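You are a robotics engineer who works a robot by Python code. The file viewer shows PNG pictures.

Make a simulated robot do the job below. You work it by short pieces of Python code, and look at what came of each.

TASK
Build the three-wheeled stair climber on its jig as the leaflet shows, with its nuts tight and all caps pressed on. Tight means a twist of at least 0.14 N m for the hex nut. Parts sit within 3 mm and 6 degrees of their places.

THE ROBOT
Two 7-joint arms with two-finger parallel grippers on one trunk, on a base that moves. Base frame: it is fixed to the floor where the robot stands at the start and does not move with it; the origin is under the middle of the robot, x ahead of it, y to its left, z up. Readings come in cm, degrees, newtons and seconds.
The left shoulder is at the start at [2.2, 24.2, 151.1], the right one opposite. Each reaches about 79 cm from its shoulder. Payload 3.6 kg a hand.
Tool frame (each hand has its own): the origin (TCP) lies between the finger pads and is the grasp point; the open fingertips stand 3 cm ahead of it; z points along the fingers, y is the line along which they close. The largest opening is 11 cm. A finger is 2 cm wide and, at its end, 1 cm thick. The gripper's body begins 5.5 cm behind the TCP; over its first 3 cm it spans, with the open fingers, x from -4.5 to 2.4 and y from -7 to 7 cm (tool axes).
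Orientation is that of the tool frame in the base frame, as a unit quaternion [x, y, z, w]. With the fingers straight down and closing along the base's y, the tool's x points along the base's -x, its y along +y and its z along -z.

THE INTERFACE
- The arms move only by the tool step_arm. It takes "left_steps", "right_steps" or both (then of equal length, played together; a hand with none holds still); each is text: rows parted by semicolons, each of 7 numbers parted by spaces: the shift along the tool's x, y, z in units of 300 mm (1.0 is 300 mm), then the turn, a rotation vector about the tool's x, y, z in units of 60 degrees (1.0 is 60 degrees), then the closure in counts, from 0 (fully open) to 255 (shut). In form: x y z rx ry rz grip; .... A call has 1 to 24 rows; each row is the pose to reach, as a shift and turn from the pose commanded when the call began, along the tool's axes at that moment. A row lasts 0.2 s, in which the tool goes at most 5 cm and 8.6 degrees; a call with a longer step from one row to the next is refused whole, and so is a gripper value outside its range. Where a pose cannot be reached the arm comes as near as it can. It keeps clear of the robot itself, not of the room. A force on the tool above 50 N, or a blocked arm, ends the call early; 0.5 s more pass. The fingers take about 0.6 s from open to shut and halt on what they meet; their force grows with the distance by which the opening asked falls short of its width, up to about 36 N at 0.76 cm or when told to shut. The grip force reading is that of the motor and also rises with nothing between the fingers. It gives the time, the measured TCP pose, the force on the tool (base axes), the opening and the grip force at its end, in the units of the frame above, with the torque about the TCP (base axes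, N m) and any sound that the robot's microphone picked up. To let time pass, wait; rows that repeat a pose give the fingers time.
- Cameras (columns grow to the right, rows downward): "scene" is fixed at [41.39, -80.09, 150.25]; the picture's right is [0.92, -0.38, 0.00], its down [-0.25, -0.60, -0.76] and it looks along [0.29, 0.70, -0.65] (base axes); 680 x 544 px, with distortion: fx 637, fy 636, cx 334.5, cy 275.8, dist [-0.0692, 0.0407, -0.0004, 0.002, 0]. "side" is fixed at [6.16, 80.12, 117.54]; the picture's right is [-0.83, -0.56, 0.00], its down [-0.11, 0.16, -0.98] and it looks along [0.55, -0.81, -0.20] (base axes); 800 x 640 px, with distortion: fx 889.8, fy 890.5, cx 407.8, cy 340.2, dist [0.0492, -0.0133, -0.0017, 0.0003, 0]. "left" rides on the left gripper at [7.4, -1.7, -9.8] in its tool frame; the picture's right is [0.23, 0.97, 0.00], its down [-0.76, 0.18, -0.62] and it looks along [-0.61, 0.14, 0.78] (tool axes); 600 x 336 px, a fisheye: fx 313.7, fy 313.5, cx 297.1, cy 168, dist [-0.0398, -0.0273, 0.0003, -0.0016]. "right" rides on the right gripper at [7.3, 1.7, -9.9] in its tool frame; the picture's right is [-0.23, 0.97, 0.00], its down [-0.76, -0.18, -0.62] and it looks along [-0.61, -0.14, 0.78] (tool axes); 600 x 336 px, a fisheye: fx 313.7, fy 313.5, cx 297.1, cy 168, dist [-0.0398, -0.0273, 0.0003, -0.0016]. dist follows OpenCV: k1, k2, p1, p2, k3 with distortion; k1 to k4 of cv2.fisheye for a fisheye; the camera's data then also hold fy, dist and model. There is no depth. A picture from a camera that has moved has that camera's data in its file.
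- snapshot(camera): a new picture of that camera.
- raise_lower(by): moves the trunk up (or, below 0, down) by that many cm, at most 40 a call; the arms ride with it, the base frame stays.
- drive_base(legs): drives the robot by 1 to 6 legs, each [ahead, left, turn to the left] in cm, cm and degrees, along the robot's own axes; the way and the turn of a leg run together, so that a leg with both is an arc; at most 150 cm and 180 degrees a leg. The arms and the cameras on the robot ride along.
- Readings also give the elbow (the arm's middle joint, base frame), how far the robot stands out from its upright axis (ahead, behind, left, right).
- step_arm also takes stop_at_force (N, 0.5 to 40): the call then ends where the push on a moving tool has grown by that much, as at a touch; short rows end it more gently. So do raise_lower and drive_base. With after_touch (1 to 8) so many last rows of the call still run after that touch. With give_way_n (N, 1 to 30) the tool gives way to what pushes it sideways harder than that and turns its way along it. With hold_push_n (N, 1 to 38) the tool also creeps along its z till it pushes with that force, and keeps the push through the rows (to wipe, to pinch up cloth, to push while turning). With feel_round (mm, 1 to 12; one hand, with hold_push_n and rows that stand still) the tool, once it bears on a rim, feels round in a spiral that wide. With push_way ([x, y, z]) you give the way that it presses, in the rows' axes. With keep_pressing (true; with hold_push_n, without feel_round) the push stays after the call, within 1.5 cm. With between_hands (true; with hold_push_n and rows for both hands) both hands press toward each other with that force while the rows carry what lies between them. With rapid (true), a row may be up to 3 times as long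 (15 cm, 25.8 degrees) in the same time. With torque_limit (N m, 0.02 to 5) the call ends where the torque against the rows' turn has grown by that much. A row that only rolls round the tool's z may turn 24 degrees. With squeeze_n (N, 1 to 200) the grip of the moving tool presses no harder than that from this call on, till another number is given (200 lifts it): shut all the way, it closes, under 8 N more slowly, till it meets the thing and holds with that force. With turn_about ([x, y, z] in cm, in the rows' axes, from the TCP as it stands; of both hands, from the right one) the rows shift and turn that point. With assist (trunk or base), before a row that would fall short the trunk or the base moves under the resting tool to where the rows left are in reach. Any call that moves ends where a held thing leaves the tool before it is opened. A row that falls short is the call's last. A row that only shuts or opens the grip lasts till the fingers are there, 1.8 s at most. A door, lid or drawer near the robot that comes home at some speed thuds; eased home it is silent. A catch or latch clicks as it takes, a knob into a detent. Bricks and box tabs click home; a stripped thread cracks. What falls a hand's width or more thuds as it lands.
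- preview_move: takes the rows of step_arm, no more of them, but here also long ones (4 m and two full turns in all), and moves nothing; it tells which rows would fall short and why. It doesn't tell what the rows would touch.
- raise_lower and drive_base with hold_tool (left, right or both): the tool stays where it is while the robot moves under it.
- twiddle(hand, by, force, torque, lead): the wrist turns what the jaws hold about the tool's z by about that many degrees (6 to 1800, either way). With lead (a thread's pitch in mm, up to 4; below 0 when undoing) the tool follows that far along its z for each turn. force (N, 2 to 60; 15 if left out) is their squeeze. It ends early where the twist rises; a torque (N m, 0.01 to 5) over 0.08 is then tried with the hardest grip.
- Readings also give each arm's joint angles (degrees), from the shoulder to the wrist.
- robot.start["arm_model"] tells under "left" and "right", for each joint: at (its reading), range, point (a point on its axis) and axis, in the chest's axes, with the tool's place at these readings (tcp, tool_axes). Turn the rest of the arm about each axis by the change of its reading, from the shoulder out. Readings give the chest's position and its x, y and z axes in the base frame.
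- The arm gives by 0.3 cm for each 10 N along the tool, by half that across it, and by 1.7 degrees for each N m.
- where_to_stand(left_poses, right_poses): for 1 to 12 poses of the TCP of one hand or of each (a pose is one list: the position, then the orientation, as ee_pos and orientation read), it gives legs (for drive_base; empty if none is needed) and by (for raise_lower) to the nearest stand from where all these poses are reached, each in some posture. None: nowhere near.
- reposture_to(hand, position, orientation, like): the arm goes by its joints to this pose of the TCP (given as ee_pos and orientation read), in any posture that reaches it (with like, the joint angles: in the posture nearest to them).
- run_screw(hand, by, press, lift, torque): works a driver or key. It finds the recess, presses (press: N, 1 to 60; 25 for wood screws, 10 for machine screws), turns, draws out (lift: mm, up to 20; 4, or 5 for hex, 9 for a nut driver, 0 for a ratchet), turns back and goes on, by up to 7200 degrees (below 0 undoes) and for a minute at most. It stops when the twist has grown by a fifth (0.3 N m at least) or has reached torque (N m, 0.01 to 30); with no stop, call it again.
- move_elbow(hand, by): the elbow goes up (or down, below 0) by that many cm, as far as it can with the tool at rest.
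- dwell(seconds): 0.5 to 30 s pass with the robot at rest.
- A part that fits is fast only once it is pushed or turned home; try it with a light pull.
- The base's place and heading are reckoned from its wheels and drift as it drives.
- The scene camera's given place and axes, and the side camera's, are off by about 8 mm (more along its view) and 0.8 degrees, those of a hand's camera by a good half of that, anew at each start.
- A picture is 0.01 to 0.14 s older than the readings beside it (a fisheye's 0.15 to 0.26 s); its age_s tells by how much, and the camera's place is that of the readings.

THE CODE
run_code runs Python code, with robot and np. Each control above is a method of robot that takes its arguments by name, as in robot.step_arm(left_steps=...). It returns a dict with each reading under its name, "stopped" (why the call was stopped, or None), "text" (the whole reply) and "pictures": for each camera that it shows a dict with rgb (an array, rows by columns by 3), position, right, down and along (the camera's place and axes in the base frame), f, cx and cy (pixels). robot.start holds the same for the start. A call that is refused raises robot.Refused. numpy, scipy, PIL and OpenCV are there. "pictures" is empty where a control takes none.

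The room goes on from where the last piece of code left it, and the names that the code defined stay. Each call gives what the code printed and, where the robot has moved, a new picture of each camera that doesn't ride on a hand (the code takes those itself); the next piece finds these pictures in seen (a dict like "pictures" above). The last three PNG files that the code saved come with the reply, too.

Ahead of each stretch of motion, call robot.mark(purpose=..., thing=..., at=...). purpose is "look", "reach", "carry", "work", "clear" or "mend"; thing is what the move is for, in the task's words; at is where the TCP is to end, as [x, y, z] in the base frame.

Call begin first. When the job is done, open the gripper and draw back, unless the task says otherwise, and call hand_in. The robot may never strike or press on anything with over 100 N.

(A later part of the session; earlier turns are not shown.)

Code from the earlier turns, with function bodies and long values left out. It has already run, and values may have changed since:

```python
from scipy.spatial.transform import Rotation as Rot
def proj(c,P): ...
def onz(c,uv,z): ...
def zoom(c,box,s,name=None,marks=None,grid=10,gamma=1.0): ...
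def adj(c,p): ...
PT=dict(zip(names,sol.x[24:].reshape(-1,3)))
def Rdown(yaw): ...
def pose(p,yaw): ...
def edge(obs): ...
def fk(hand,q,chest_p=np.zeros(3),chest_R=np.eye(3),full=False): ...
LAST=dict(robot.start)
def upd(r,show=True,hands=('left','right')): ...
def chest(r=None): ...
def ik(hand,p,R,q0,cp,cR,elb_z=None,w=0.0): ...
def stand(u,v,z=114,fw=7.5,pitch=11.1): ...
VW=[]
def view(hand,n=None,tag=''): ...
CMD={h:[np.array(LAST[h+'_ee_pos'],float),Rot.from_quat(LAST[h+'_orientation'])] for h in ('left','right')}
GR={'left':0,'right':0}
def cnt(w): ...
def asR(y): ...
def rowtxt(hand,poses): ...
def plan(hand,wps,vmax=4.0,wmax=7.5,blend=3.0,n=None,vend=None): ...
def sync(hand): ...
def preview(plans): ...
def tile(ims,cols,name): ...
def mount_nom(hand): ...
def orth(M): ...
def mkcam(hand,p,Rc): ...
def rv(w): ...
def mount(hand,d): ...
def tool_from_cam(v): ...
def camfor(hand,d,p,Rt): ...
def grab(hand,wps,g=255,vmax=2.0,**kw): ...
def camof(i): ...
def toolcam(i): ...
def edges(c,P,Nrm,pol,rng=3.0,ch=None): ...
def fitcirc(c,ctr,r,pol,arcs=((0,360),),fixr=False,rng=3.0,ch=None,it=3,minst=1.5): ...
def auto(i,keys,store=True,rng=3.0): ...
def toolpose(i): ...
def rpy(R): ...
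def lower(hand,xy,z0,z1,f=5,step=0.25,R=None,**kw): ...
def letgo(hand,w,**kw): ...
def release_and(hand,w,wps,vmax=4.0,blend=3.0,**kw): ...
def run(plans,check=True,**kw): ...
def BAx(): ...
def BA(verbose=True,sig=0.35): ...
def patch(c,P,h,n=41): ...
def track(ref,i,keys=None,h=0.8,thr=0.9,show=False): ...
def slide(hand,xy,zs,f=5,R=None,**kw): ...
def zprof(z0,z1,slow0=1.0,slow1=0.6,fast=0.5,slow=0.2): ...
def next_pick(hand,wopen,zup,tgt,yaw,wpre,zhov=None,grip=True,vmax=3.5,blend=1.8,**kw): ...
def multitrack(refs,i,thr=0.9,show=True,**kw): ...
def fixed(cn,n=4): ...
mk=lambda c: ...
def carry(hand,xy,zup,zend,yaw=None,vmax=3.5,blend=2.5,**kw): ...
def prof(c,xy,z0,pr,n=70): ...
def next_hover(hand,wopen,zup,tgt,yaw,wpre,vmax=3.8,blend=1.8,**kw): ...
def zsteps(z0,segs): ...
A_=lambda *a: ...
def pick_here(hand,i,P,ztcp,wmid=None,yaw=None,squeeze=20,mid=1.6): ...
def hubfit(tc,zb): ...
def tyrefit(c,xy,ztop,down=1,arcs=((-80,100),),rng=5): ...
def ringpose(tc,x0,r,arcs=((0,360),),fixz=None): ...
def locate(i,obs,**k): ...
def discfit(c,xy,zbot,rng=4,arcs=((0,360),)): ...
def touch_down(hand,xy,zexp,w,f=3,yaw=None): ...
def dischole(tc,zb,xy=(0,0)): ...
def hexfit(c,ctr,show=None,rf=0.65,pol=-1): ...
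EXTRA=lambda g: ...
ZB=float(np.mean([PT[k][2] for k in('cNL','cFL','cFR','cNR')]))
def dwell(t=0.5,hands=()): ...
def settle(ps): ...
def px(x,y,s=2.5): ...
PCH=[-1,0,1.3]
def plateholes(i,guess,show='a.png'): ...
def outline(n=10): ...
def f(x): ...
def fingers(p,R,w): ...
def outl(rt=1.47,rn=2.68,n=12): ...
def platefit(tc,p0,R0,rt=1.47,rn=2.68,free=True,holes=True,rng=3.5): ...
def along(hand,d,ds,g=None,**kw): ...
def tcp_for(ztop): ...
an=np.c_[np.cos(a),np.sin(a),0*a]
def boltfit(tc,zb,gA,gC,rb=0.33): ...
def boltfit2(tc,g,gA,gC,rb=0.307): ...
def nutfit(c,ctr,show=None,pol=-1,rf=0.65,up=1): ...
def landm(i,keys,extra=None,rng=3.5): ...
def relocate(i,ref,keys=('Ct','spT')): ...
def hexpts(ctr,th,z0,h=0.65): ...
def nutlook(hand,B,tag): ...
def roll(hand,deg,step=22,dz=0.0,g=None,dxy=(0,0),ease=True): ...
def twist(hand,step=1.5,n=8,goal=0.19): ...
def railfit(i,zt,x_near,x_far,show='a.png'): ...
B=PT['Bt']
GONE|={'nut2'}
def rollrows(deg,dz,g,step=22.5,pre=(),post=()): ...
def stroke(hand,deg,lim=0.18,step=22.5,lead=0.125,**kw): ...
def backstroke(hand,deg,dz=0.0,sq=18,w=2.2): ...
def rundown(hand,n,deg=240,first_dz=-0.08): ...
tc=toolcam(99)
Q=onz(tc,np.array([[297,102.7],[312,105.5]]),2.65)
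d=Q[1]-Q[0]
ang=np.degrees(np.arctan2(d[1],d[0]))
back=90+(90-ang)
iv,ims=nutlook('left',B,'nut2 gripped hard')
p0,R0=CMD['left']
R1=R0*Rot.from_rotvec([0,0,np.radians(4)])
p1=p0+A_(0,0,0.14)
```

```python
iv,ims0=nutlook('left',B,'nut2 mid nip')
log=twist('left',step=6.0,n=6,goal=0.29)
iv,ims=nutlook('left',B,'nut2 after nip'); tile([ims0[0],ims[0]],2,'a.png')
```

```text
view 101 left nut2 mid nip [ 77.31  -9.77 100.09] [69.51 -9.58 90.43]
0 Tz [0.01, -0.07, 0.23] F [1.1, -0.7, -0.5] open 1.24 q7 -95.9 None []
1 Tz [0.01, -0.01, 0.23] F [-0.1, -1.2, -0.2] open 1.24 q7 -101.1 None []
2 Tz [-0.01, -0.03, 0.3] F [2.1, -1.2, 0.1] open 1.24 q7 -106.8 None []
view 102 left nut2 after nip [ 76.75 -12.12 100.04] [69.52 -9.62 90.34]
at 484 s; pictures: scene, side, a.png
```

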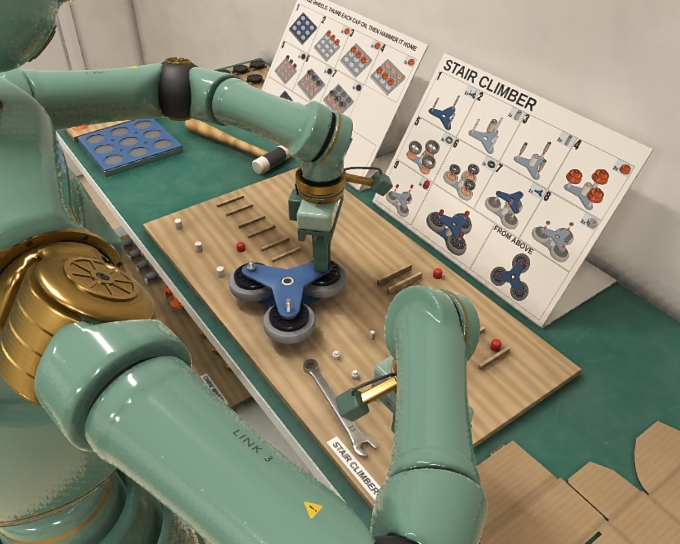

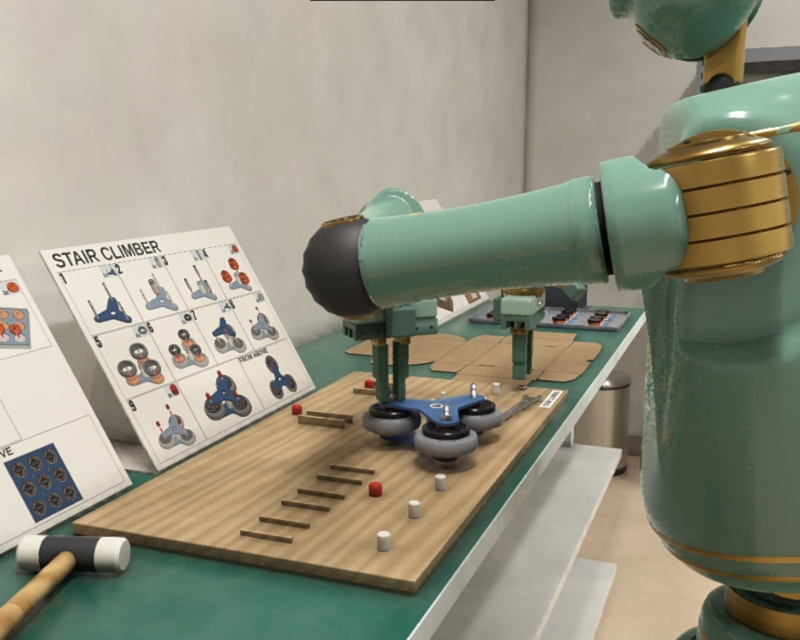

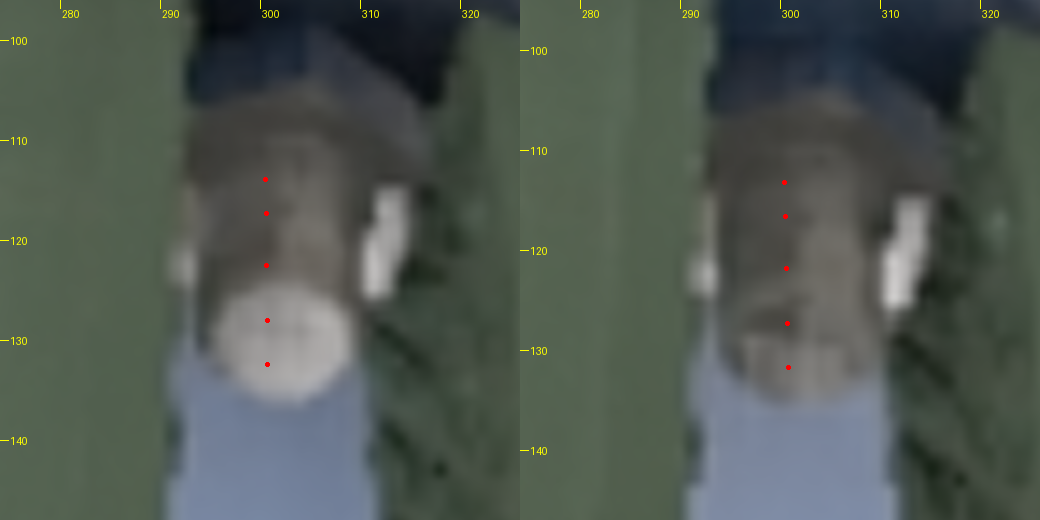

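```python
sync('left'); p0,R0=CMD['left']; C1=PT['cap1']
robot.mark(purpose='reach',thing='red cap',at=[C1[0],C1[1],84.8])
r=next_hover('left',2.6,93.4,(C1[0],C1[1],87.2),150.0,3.0,vmax=3.5,blend=1.5)
v=view('left',n=12,tag='above cap1'); iv=len(VW)-1; c=camof(iv)
zoom(c,(0,0,600,336),2.5,'a.png',grid=50,marks=[proj(c,[PT[k] for k in('At','Bt','Ct','spT','cap1','r1a','r1b','r2a','r2b','peg1','peg2','peg3')])])
cs=fixed('scene',8); cd=fixed('side',8)
tile([zoom(cs,(220,215,360,345),5.5,gamma=0.8),zoom(cd,(355,350,515,480),5.5,gamma=0.8)],2,'b.png')
v=view('right',tag='above nut3 again'); iv=len(VW)-1; tc=toolcam(iv)
Pn,th,im=nutfit(tc,onz(tc,A_(293,102),86.6-82.06)[0],'c.png')
```

```text
t 486.7 stopped: None
  left [60.94, 6.07, 87.16] rpy [  0.39  -0.13 149.26] F [0.7, -0.4, -0.6] T [0.0, 0.0, -0.02] open 3.03 gf 0.0 elb [45.64, 30.55, 105.28] q [81.5, 40.1, -81.6, 118.6, 112.6, -113.9, -109.2]
   ["left joints allow a turn about the tool's z of: [80.0, -290.0]"]
   meas-cmd [ 0.279  0.089 -0.04 ]
view 103 left above cap1 [68.12  3.78 96.77] [60.94  6.07 87.16]
view 104 right above nut3 again [ 60.25 -43.21  96.51] [ 67.78 -43.22  86.61]
hole [ 0.021 -0.01   4.54 ] r 0.417 res 0.11 flat normal 31.4 (8.2) [292.277 102.736]
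at 487 s; pictures: scene, side, a.png, b.png, c.png
```

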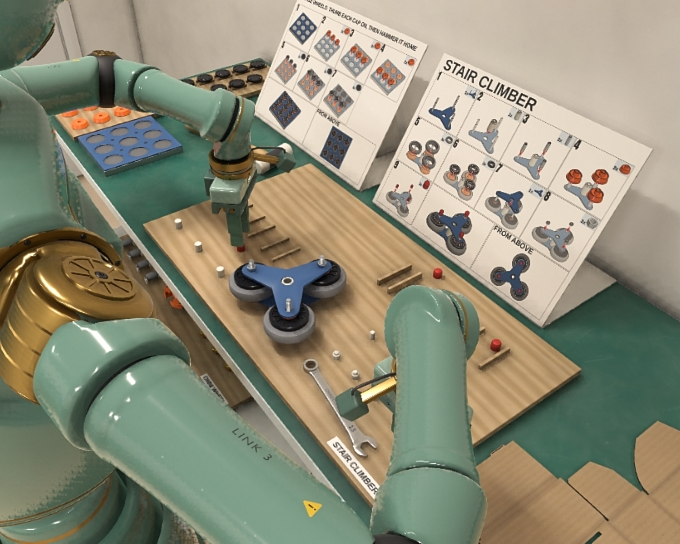

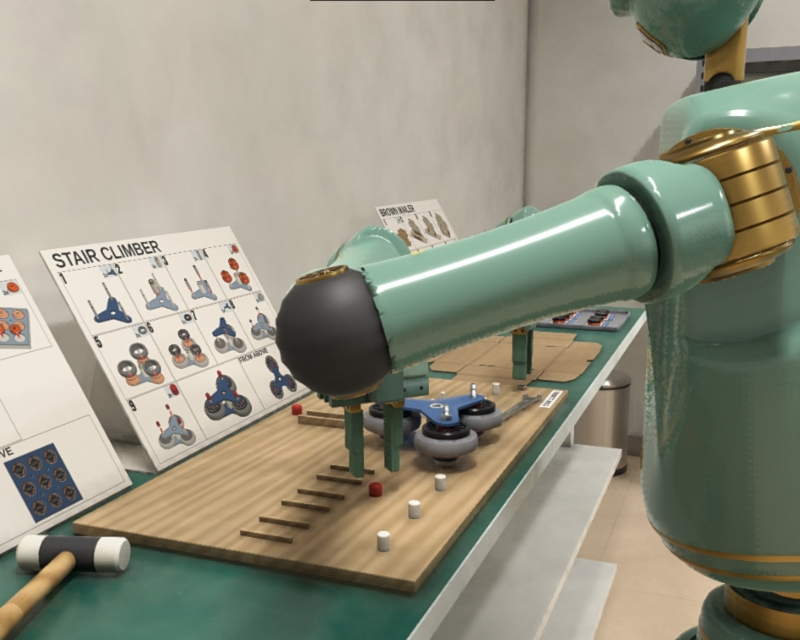

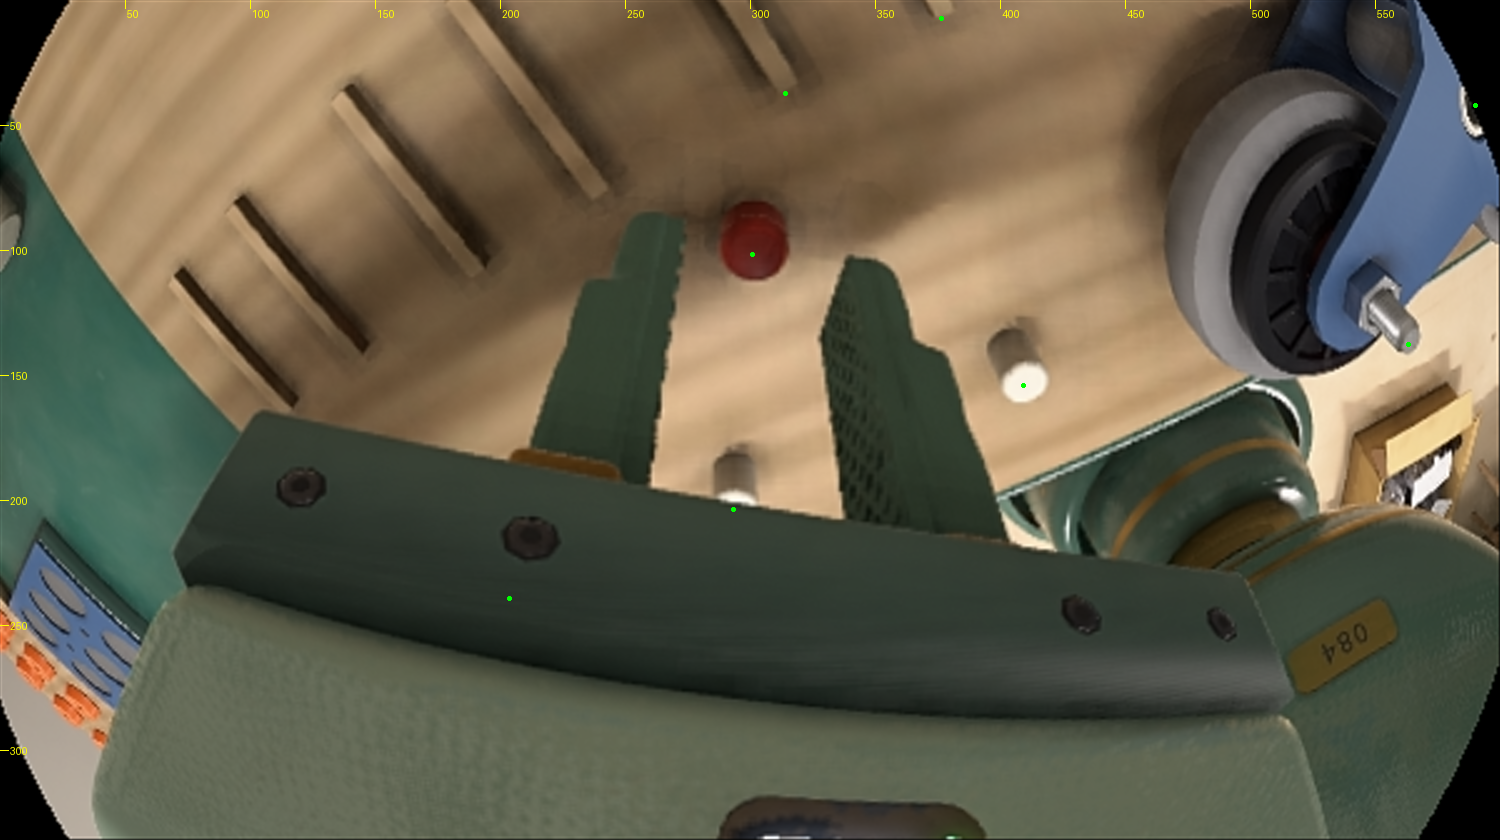

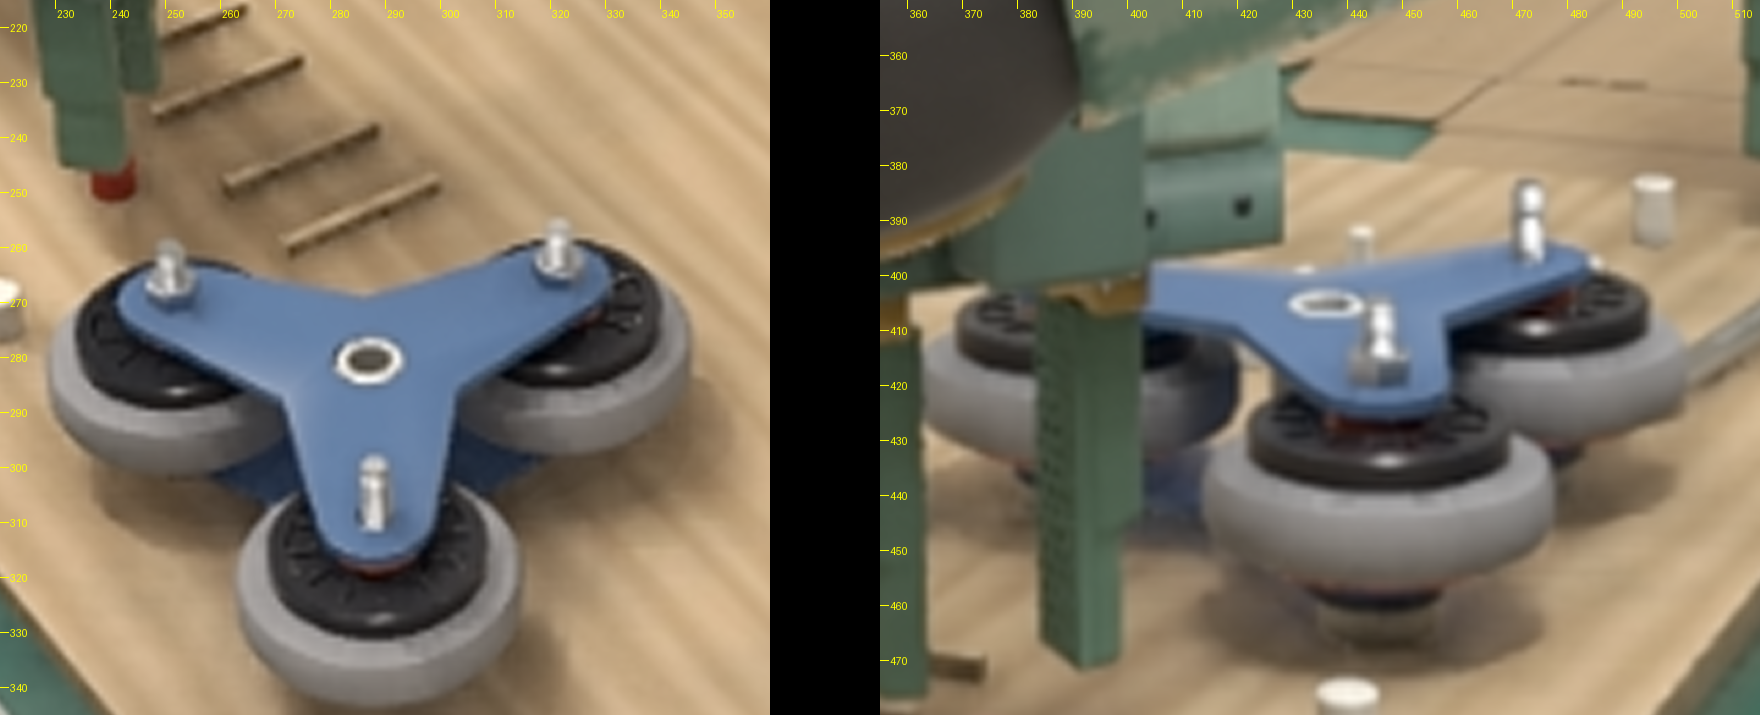

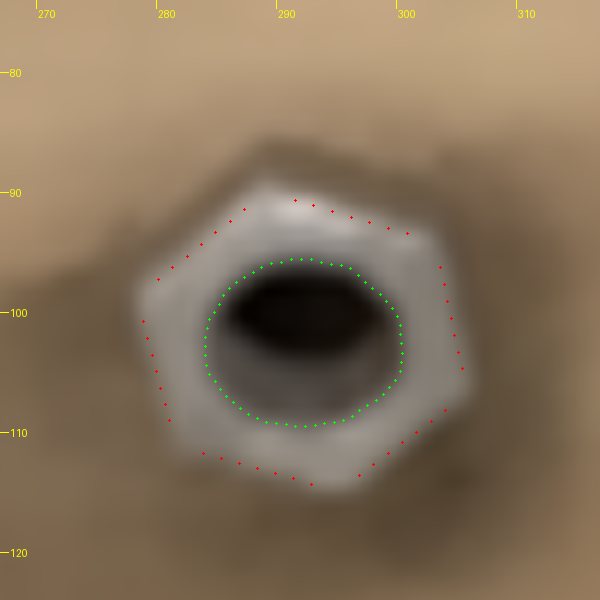

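```python
N3=PT['nut3']; robot.mark(purpose='reach',thing='hex nut',at=[N3[0],N3[1],84.6])
p0,R0=CMD['right']; xy=(p0+R0.apply([Pn[0],Pn[1],0]))[:2]
r=touch_down('right',xy,ZB+3.03,2.3,yaw=13.6)
v=view('right',tag='touch nut3'); iv=len(VW)-1; tc=toolcam(iv)
Pn,th,im=nutfit(tc,A_(0,0,2.38),'a.png')
```

```text
t 489.2 stopped: stopped in row 10 (right hand): the force on the tool changed by as much as was asked; the commanded pose now lies on the row's line, as far along as the tool got
  right [67.71, -43.12, 84.37] rpy [ 0.01  0.11 13.44] F [-0.6, 0.6, 2.4] T [-0.02, 0.01, -0.03] open 2.34 gf 0.0 elb [51.42, -66.51, 108.7] q [62.4, 77.4, -68.1, 125.6, 104.2, -98.3, 77.4]
   ["right joints allow a turn about the tool's z of: [90.0, -250.0]", "stopped in row 10 (right hand): the force on the tool changed by as much as was asked; the commanded pose now lies on the row's line, as far along as the tool got"]
   meas-cmd [ 0.019 -0.062  0.28 ]
view 105 right touch nut3 [ 60.3  -43.03  94.28] [ 67.71 -43.12  84.37]
hole [-0.027 -0.016  2.38 ] r 0.417 res 0.11 flat normal 29.7 (7.4) [291.725 124.932]
at 489 s; pictures: scene, side, a.png
```

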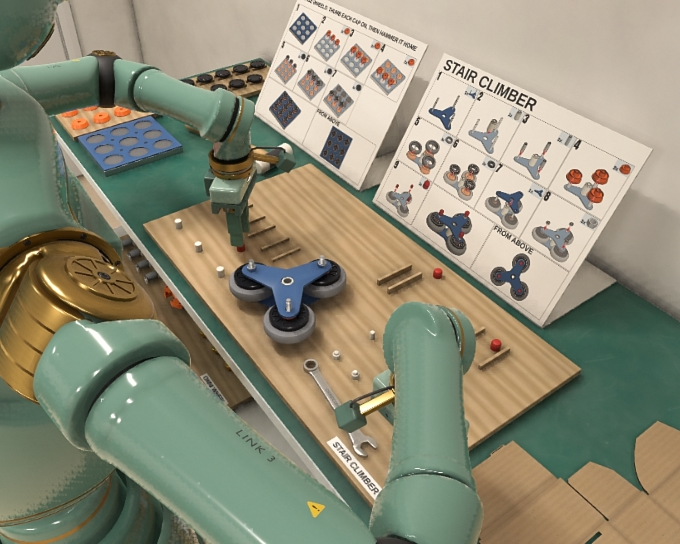

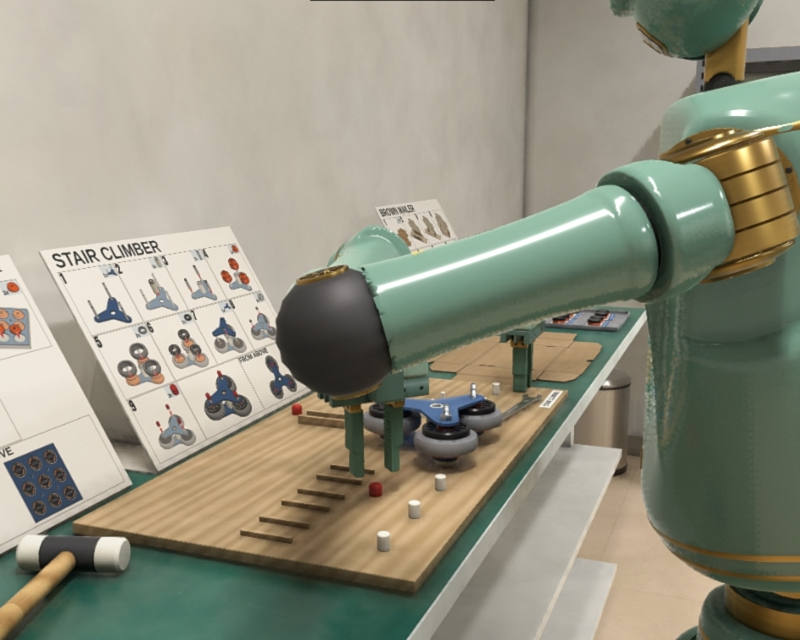

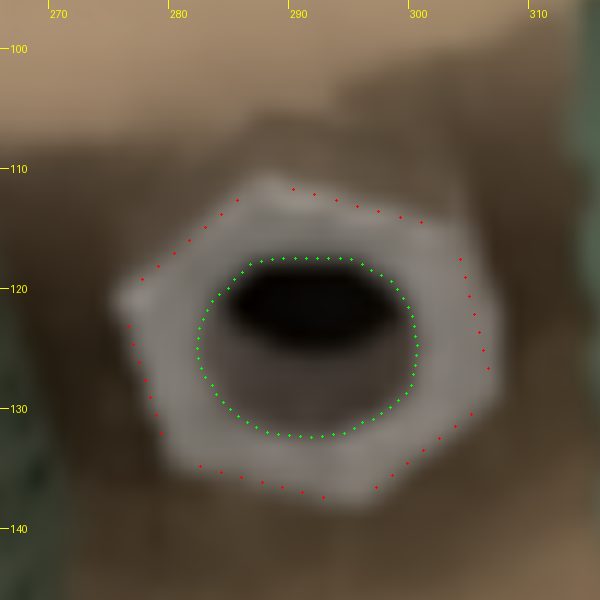

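```python
p0,R0=CMD['right']; p1=p0+R0.apply([-0.02,-0.01,-0.16])
r=run({'right':[(p1,R0,GR['right']),(p1,R0,255)]},squeeze_n=18)
v=view('right',tag='nut3 gripped'); iv=len(VW)-1; tc=toolcam(iv)
Pn,th,im=nutfit(tc,A_(0,0,2.45)); GONE|={'nut3'}
Cb=PT['Ct']
if 1.1<LAST['right_opening']<1.35:
    robot.mark(purpose='carry',thing='hex nut',at=[Cb[0],Cb[1],92.0])
    t=Cb-Rdown(170).apply([Pn[0],Pn[1],0])+A_(-0.05,0,0)
    ps=plan('right',[((p1[0],p1[1],93.6),50.0,None),((t[0],t[1],93.6),160.0,None),((t[0],t[1],92.4),170.0,None)],vmax=4.0,wmax=8.4,blend=2.0,n=22)
    ps=settle(ps)
    print(max(np.degrees((a[1].inv()*b[1]).magnitude()) for a,b in zip(ps[:-1],ps[1:])))
    print(robot.preview_move(right_steps=rowtxt('right',ps))['text'])
im.save('a.png')
```

```text
t 490.7 stopped: None
  right [67.68, -43.15, 84.57] rpy [ 0.03  0.23 13.44] F [0.2, 0.4, 0.5] T [0.0, -0.02, 0.02] open 1.26 gf 18.1 elb [51.28, -66.38, 108.27] q [62.6, 77.6, -68.0, 125.8, 104.6, -98.5, 77.5]
   ["right joints allow a turn about the tool's z of: [90.0, -250.0]"]
   meas-cmd [-0.033 -0.087  0.112]
view 106 right nut3 gripped [ 60.17 -43.03  94.52] [ 67.68 -43.15  84.57]
hole [0.024 0.001 2.45 ] r 0.412 res 0.13 flat normal 32.4 (3.9) [291.84 123.15]
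7.771441745795855
every row is in reach
at 491 s; pictures: scene, side, a.png
```

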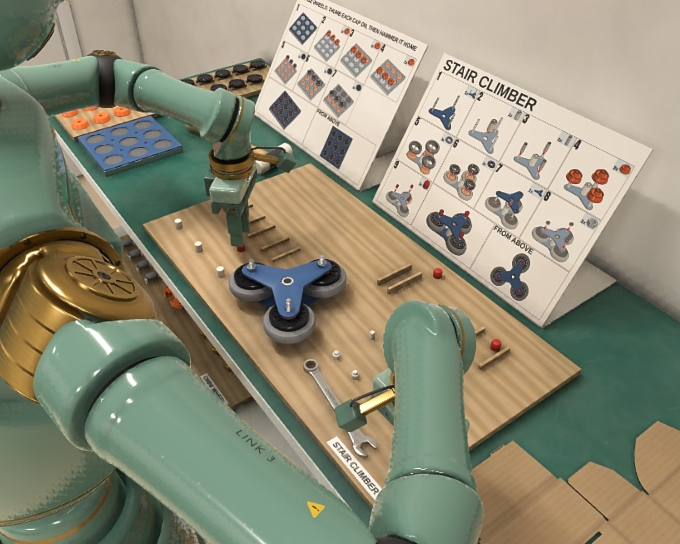

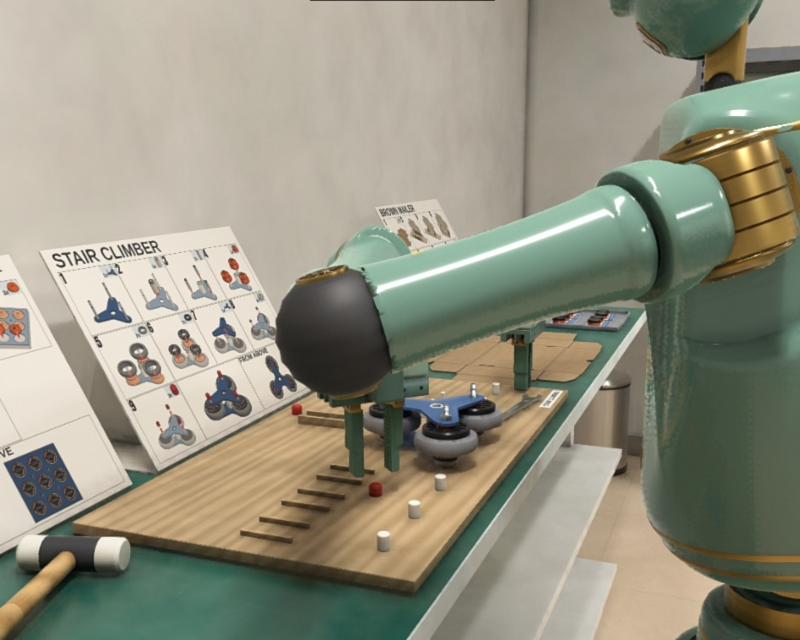

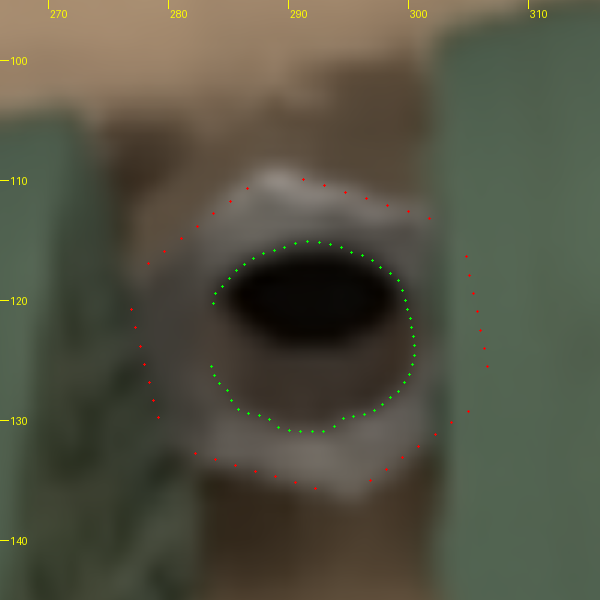

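```python
r=run({'right':ps})
v=view('right',tag='nut3 near C'); iv=len(VW)-1; tc=toolcam(iv); c=camof(iv)
zoom(c,(0,0,600,336),2.5,'b.png',grid=50,marks=[proj(c,[PT[k] for k in('At','Bt','Ct','spT','sp1','sp2','sp3','qs','q1','q2','q3','peg1','peg2','peg3')])])
zoom(tc,(260,75,325,145),10,'a.png',gamma=0.7)
```

```text
t 495.6 stopped: None
  right [61.62, -16.77, 92.51] rpy [  0.12  -0.1  169.79] F [0.0, -0.8, 0.0] T [0.0, 0.02, -0.02] open 1.26 gf 17.3 elb [65.94, -43.89, 103.16] q [78.8, 26.3, -71.1, 123.7, 130.2, -138.1, -12.1]
   ["right joints allow a turn about the tool's z of: [250.0, -170.0]"]
   meas-cmd [0.023 0.005 0.11 ]
view 107 right nut3 near C [ 68.64 -19.62 102.2 ] [ 61.62 -16.77  92.51]
at 496 s; pictures: scene, side, b.png, a.png
```

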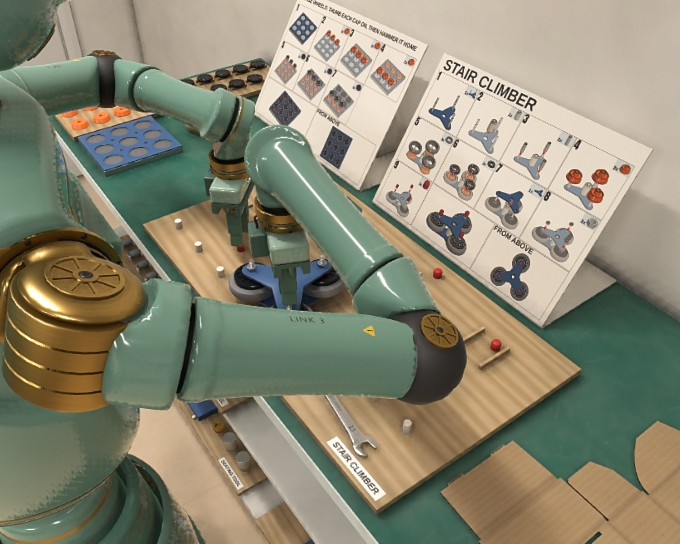

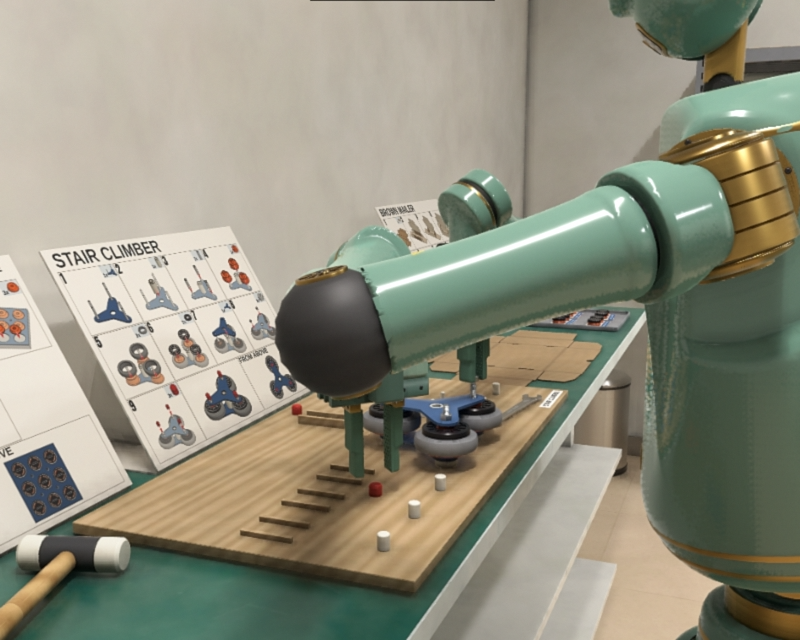

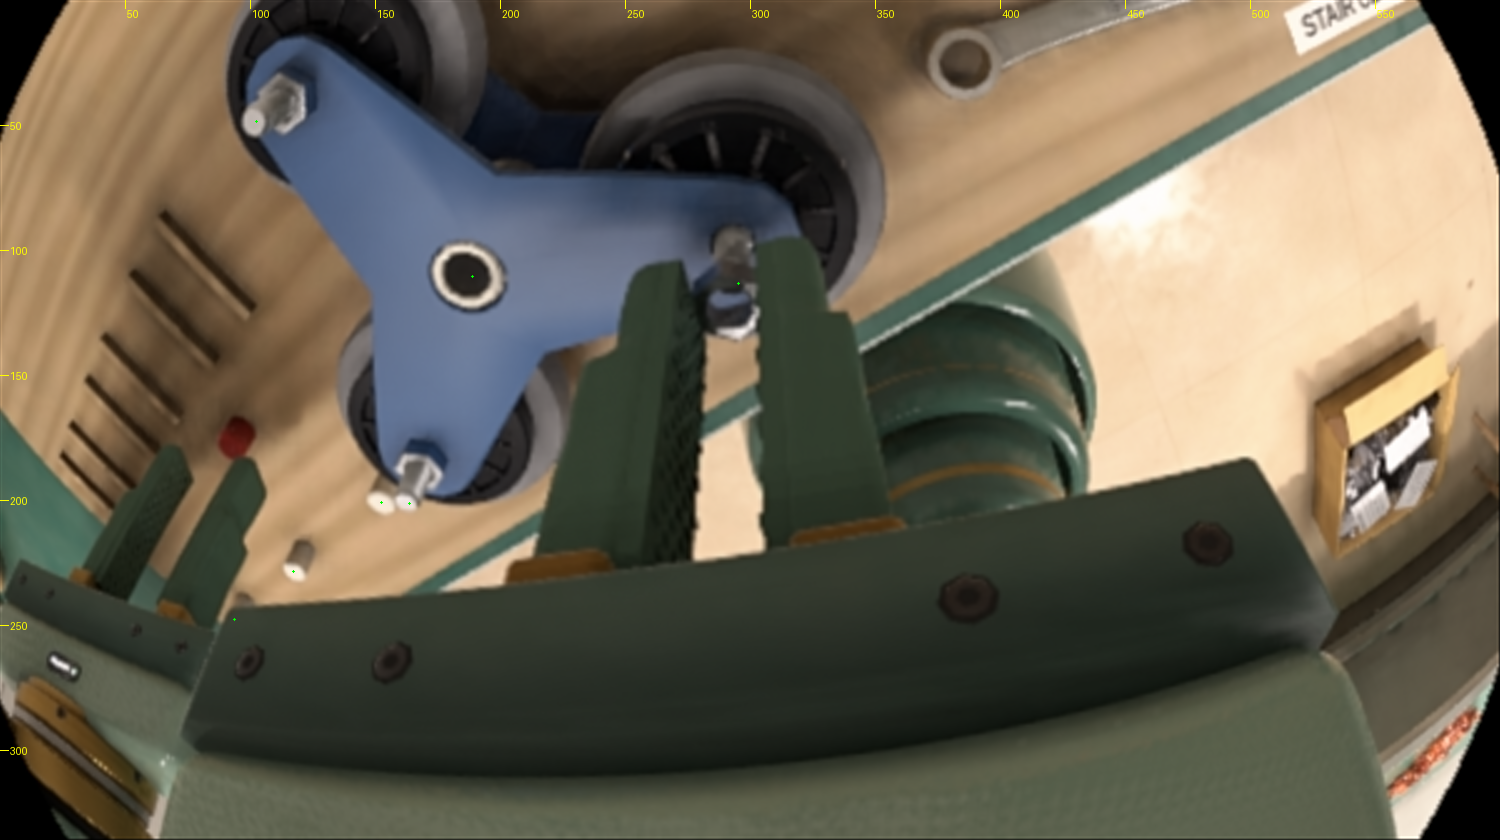

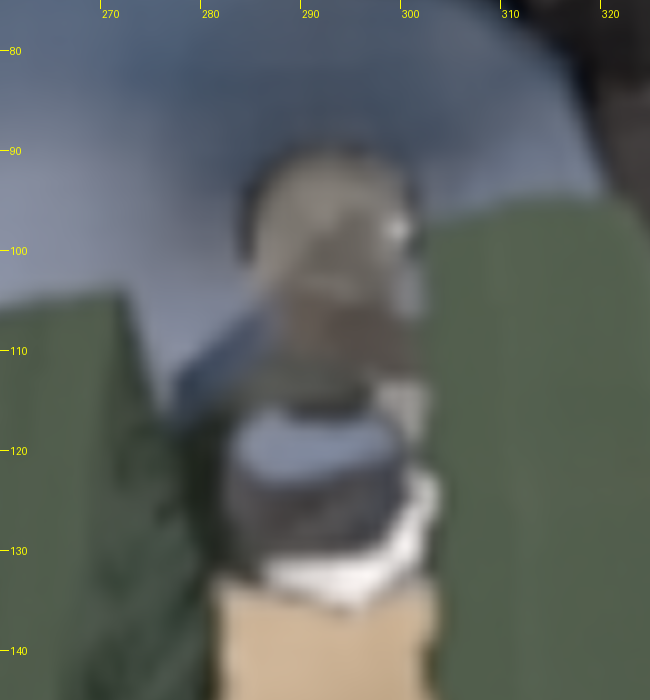

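```python
def asmloc(i,guess):
    c=camof(i); obs={}
    for k,g in guess.items():
        P=onz(c,g,PT[k][2])[0] if g is not None else PT[k]
        f_=fitcirc(c,P,0.31 if k[1]=='t' else 0.62,1 if k=='spT' else -1,rng=2.0 if g is not None else 3.5); obs[k]=f_['uv']; print(k,np.round(f_['uv'],1),'r %.2f res %.2f'%(f_['r'],f_['res']),end=' | ')
    print(); p,R=locate(i,obs); c=camof(i); print({k:np.round(proj(c,PT[k])[0]-obs[k],1).tolist() for k in obs}); return p,R
p,R=asmloc(107,{'Bt':px(253,121),'At':px(405,503),'spT':px(468,275)})
c=camof(107); print('bolt in tool',R.T@(Cb-p))
fh=fitcirc(c,A_(*Cb[:2],87.1),0.46,1,arcs=((-70,70),),fixr=True,ch=PCH); print('hole',fh['p'][:2]-Cb[:2],R.T@(fh['p']-p))
zoom(c,(260,75,325,145),10,'a.png',gamma=0.7,marks=[fh['E'],(proj(c,Cb+an*.31),(255,0,0))])
```

```text
Bt [101.1  48.7] r 0.31 res 0.12 | At [162.3 200.9] r 0.29 res 0.11 | spT [186.3 110. ] r 0.60 res 0.10 | 
view 107 n 3 rms 0.74 tool [ 61.685 -16.775  92.382] [  0.13   -0.03  169.875] tool-cmd [ 0.088  0.    -0.018]
{'Bt': [-0.2, -0.1], 'At': [-0.1, -0.0], 'spT': [0.6, 0.2]}
bolt in tool [-0.011 -0.     3.508]
hole [ 0.016 -0.003] [ 0.006 -0.004  5.282]
at 496 s; pictures: a.png
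```

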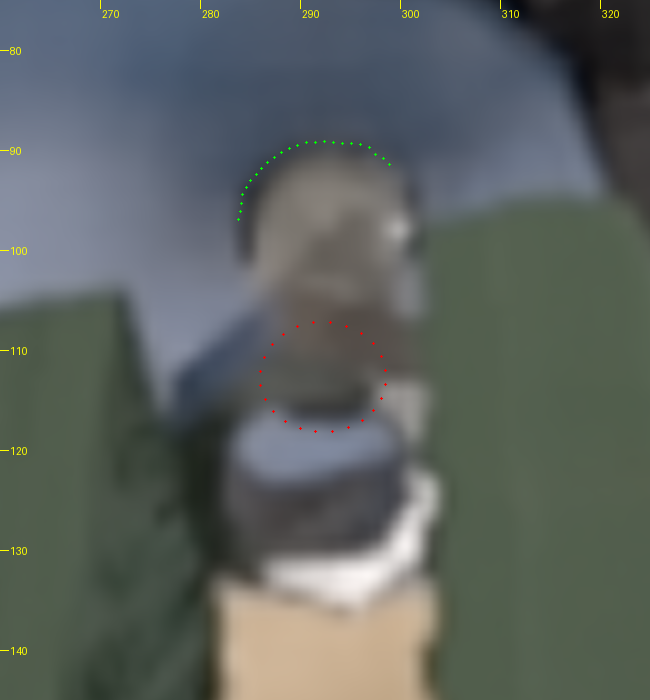

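```python
p0,R0=CMD['right']; xy=(p0+R0.apply([0.015,0.0,0]))[:2]
r=slide('right',xy,zsteps(p0[2],[(92.1,.15),(91.6,.09),(90.4,.14)]),f=4)
iv,ims=nutlook('right',Cb,'nut3 on C'); tile(ims,3,'a.png')
p,R=asmloc(iv,{'Bt':None,'At':None,'spT':None}); print('bolt in tool',R.T@(Cb-p))
```

```text
t 499.8 stopped: stopped in row 17 (right hand): the force on the tool changed by as much as was asked; the commanded pose now lies on the row's line, as far along as the tool got
  right [61.64, -16.72, 90.78] rpy [  0.11   0.01 169.67] F [-1.5, 0.4, 1.0] T [-0.02, 0.02, 0.03] open 1.26 gf 18.0 elb [65.19, -44.24, 101.96] q [75.7, 26.4, -71.1, 123.2, 126.6, -137.9, -13.8]
   ["right joints allow a turn about the tool's z of: [210.0, -170.0]", "stopped in row 17 (right hand): the force on the tool changed by as much as was asked; the commanded pose now lies on the row's line, as far along as the tool got"]
   meas-cmd [0.028 0.058 0.38 ]
view 108 right nut3 on C [ 68.82 -19.7  100.57] [ 61.64 -16.72  90.78]
Bt [82.4 61. ] r 0.31 res 0.13 | At [153.8 220.5] r 0.29 res 0.11 | spT [176.5 125.5] r 0.61 res 0.14 | 
view 108 n 3 rms 0.65 tool [ 61.64  -16.793  90.648] [  0.249  -0.11  169.795] tool-cmd [ 0.028 -0.015 -0.102]
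{'Bt': [-0.2, 0.1], 'At': [0.1, -0.4], 'spT': [0.3, 0.1]}
bolt in tool [ 0.032 -0.026  1.775]
at 500 s; pictures: scene, side, a.png
```

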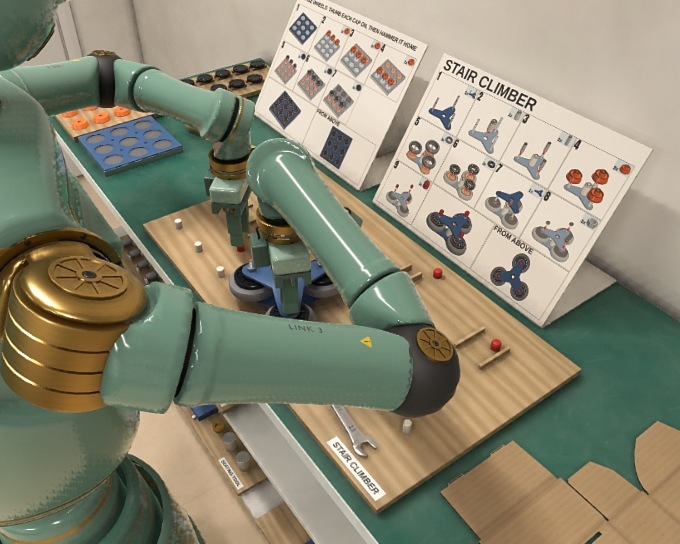

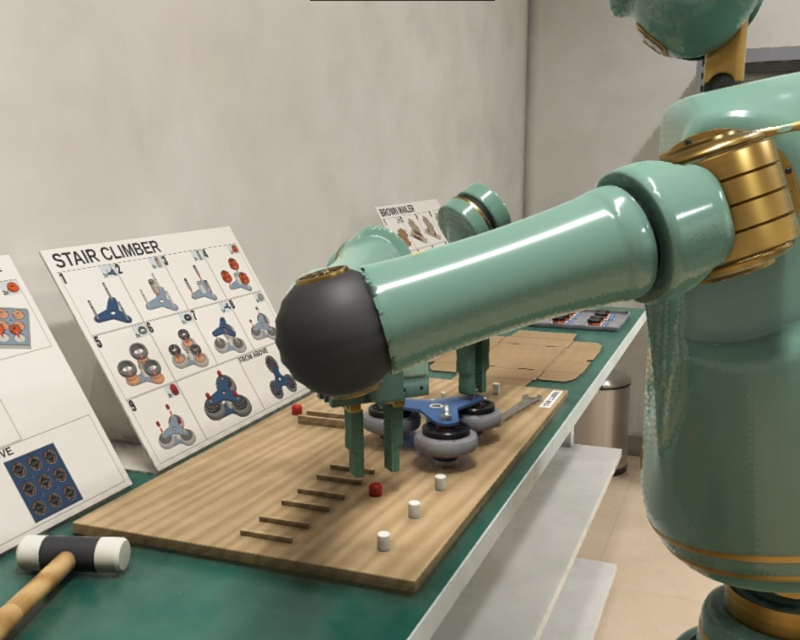

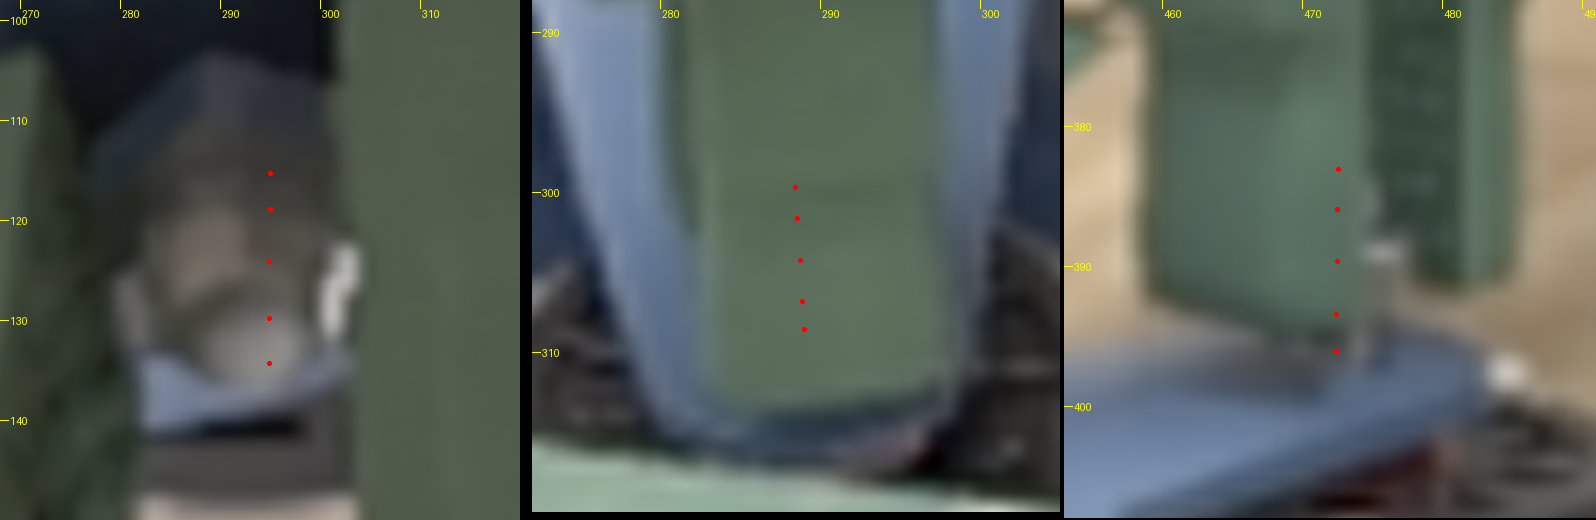

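```python
robot.mark(purpose='work',thing='hex nut',at=[Cb[0],Cb[1],90.3])
r=stroke('right',180)
if not r['stopped']:
    print(rundown('right',2,deg=300,first_dz=-0.05))
iv,ims=nutlook('right',Cb,'nut3 running'); tile(ims,3,'a.png')
```

```text
t 502.1 stopped: None
  right [61.75, -16.87, 90.66] rpy [  0.1    0.12 -10.21] F [-0.3, 2.6, -1.7] T [0.05, -0.01, 0.01] open 1.26 gf 17.7 elb [67.52, -44.75, 112.58] q [100.5, 29.1, -96.8, 123.5, 116.9, -101.5, 149.4]
   ["right joints allow a turn about the tool's z of: [30.0, -350.0]"]
t 506.8 stopped: None
  right [61.8, -16.9, 90.68] rpy [ -0.31  -0.36 -70.05] F [0.9, -2.0, -0.6] T [0.0, -0.02, 0.0] open 1.27 gf 16.9 elb [65.27, -44.21, 101.25] q [74.3, 26.1, -69.8, 123.2, 127.9, -140.6, -132.4]
   ["right joints allow a turn about the tool's z of: [360.0, -50.0]"]
t 510.2 stopped: None
  right [61.68, -16.85, 90.56] rpy [ -0.01   0.11 -10.21] F [2.7, 1.3, 0.1] T [0.02, -0.05, 0.04] open 1.26 gf 16.4 elb [67.27, -43.63, 119.44] q [114.4, 25.8, -111.8, 123.5, 115.5, -83.2, 142.3]
   ["right joints allow a turn about the tool's z of: [60.0, -350.0]"]
t 515.0 stopped: None
  right [61.76, -16.81, 90.66] rpy [ -0.28  -0.2  -70.05] F [-0.7, 2.5, 1.6] T [0.03, -0.02, 0.03] open 1.27 gf 16.7 elb [65.25, -44.42, 101.43] q [75.0, 26.3, -70.7, 123.2, 126.7, -138.6, -133.6]
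   ["right joints allow a turn about the tool's z of: [360.0, -50.0]"]
t 518.4 stopped: None
  right [61.58, -16.79, 90.54] rpy [ -0.35   0.08 -10.33] F [-1.0, -0.9, -0.7] T [0.04, 0.06, -0.02] open 1.26 gf 16.6 elb [67.33, -43.43, 119.05] q [113.5, 25.5, -111.6, 122.9, 115.4, -83.8, 142.5]
   ["right joints allow a turn about the tool's z of: [60.0, -350.0]"]
(600, False)
view 109 right nut3 running [ 54.89 -13.77 100.36] [ 61.58 -16.79  90.54]
at 518 s; pictures: scene, side, a.png
```

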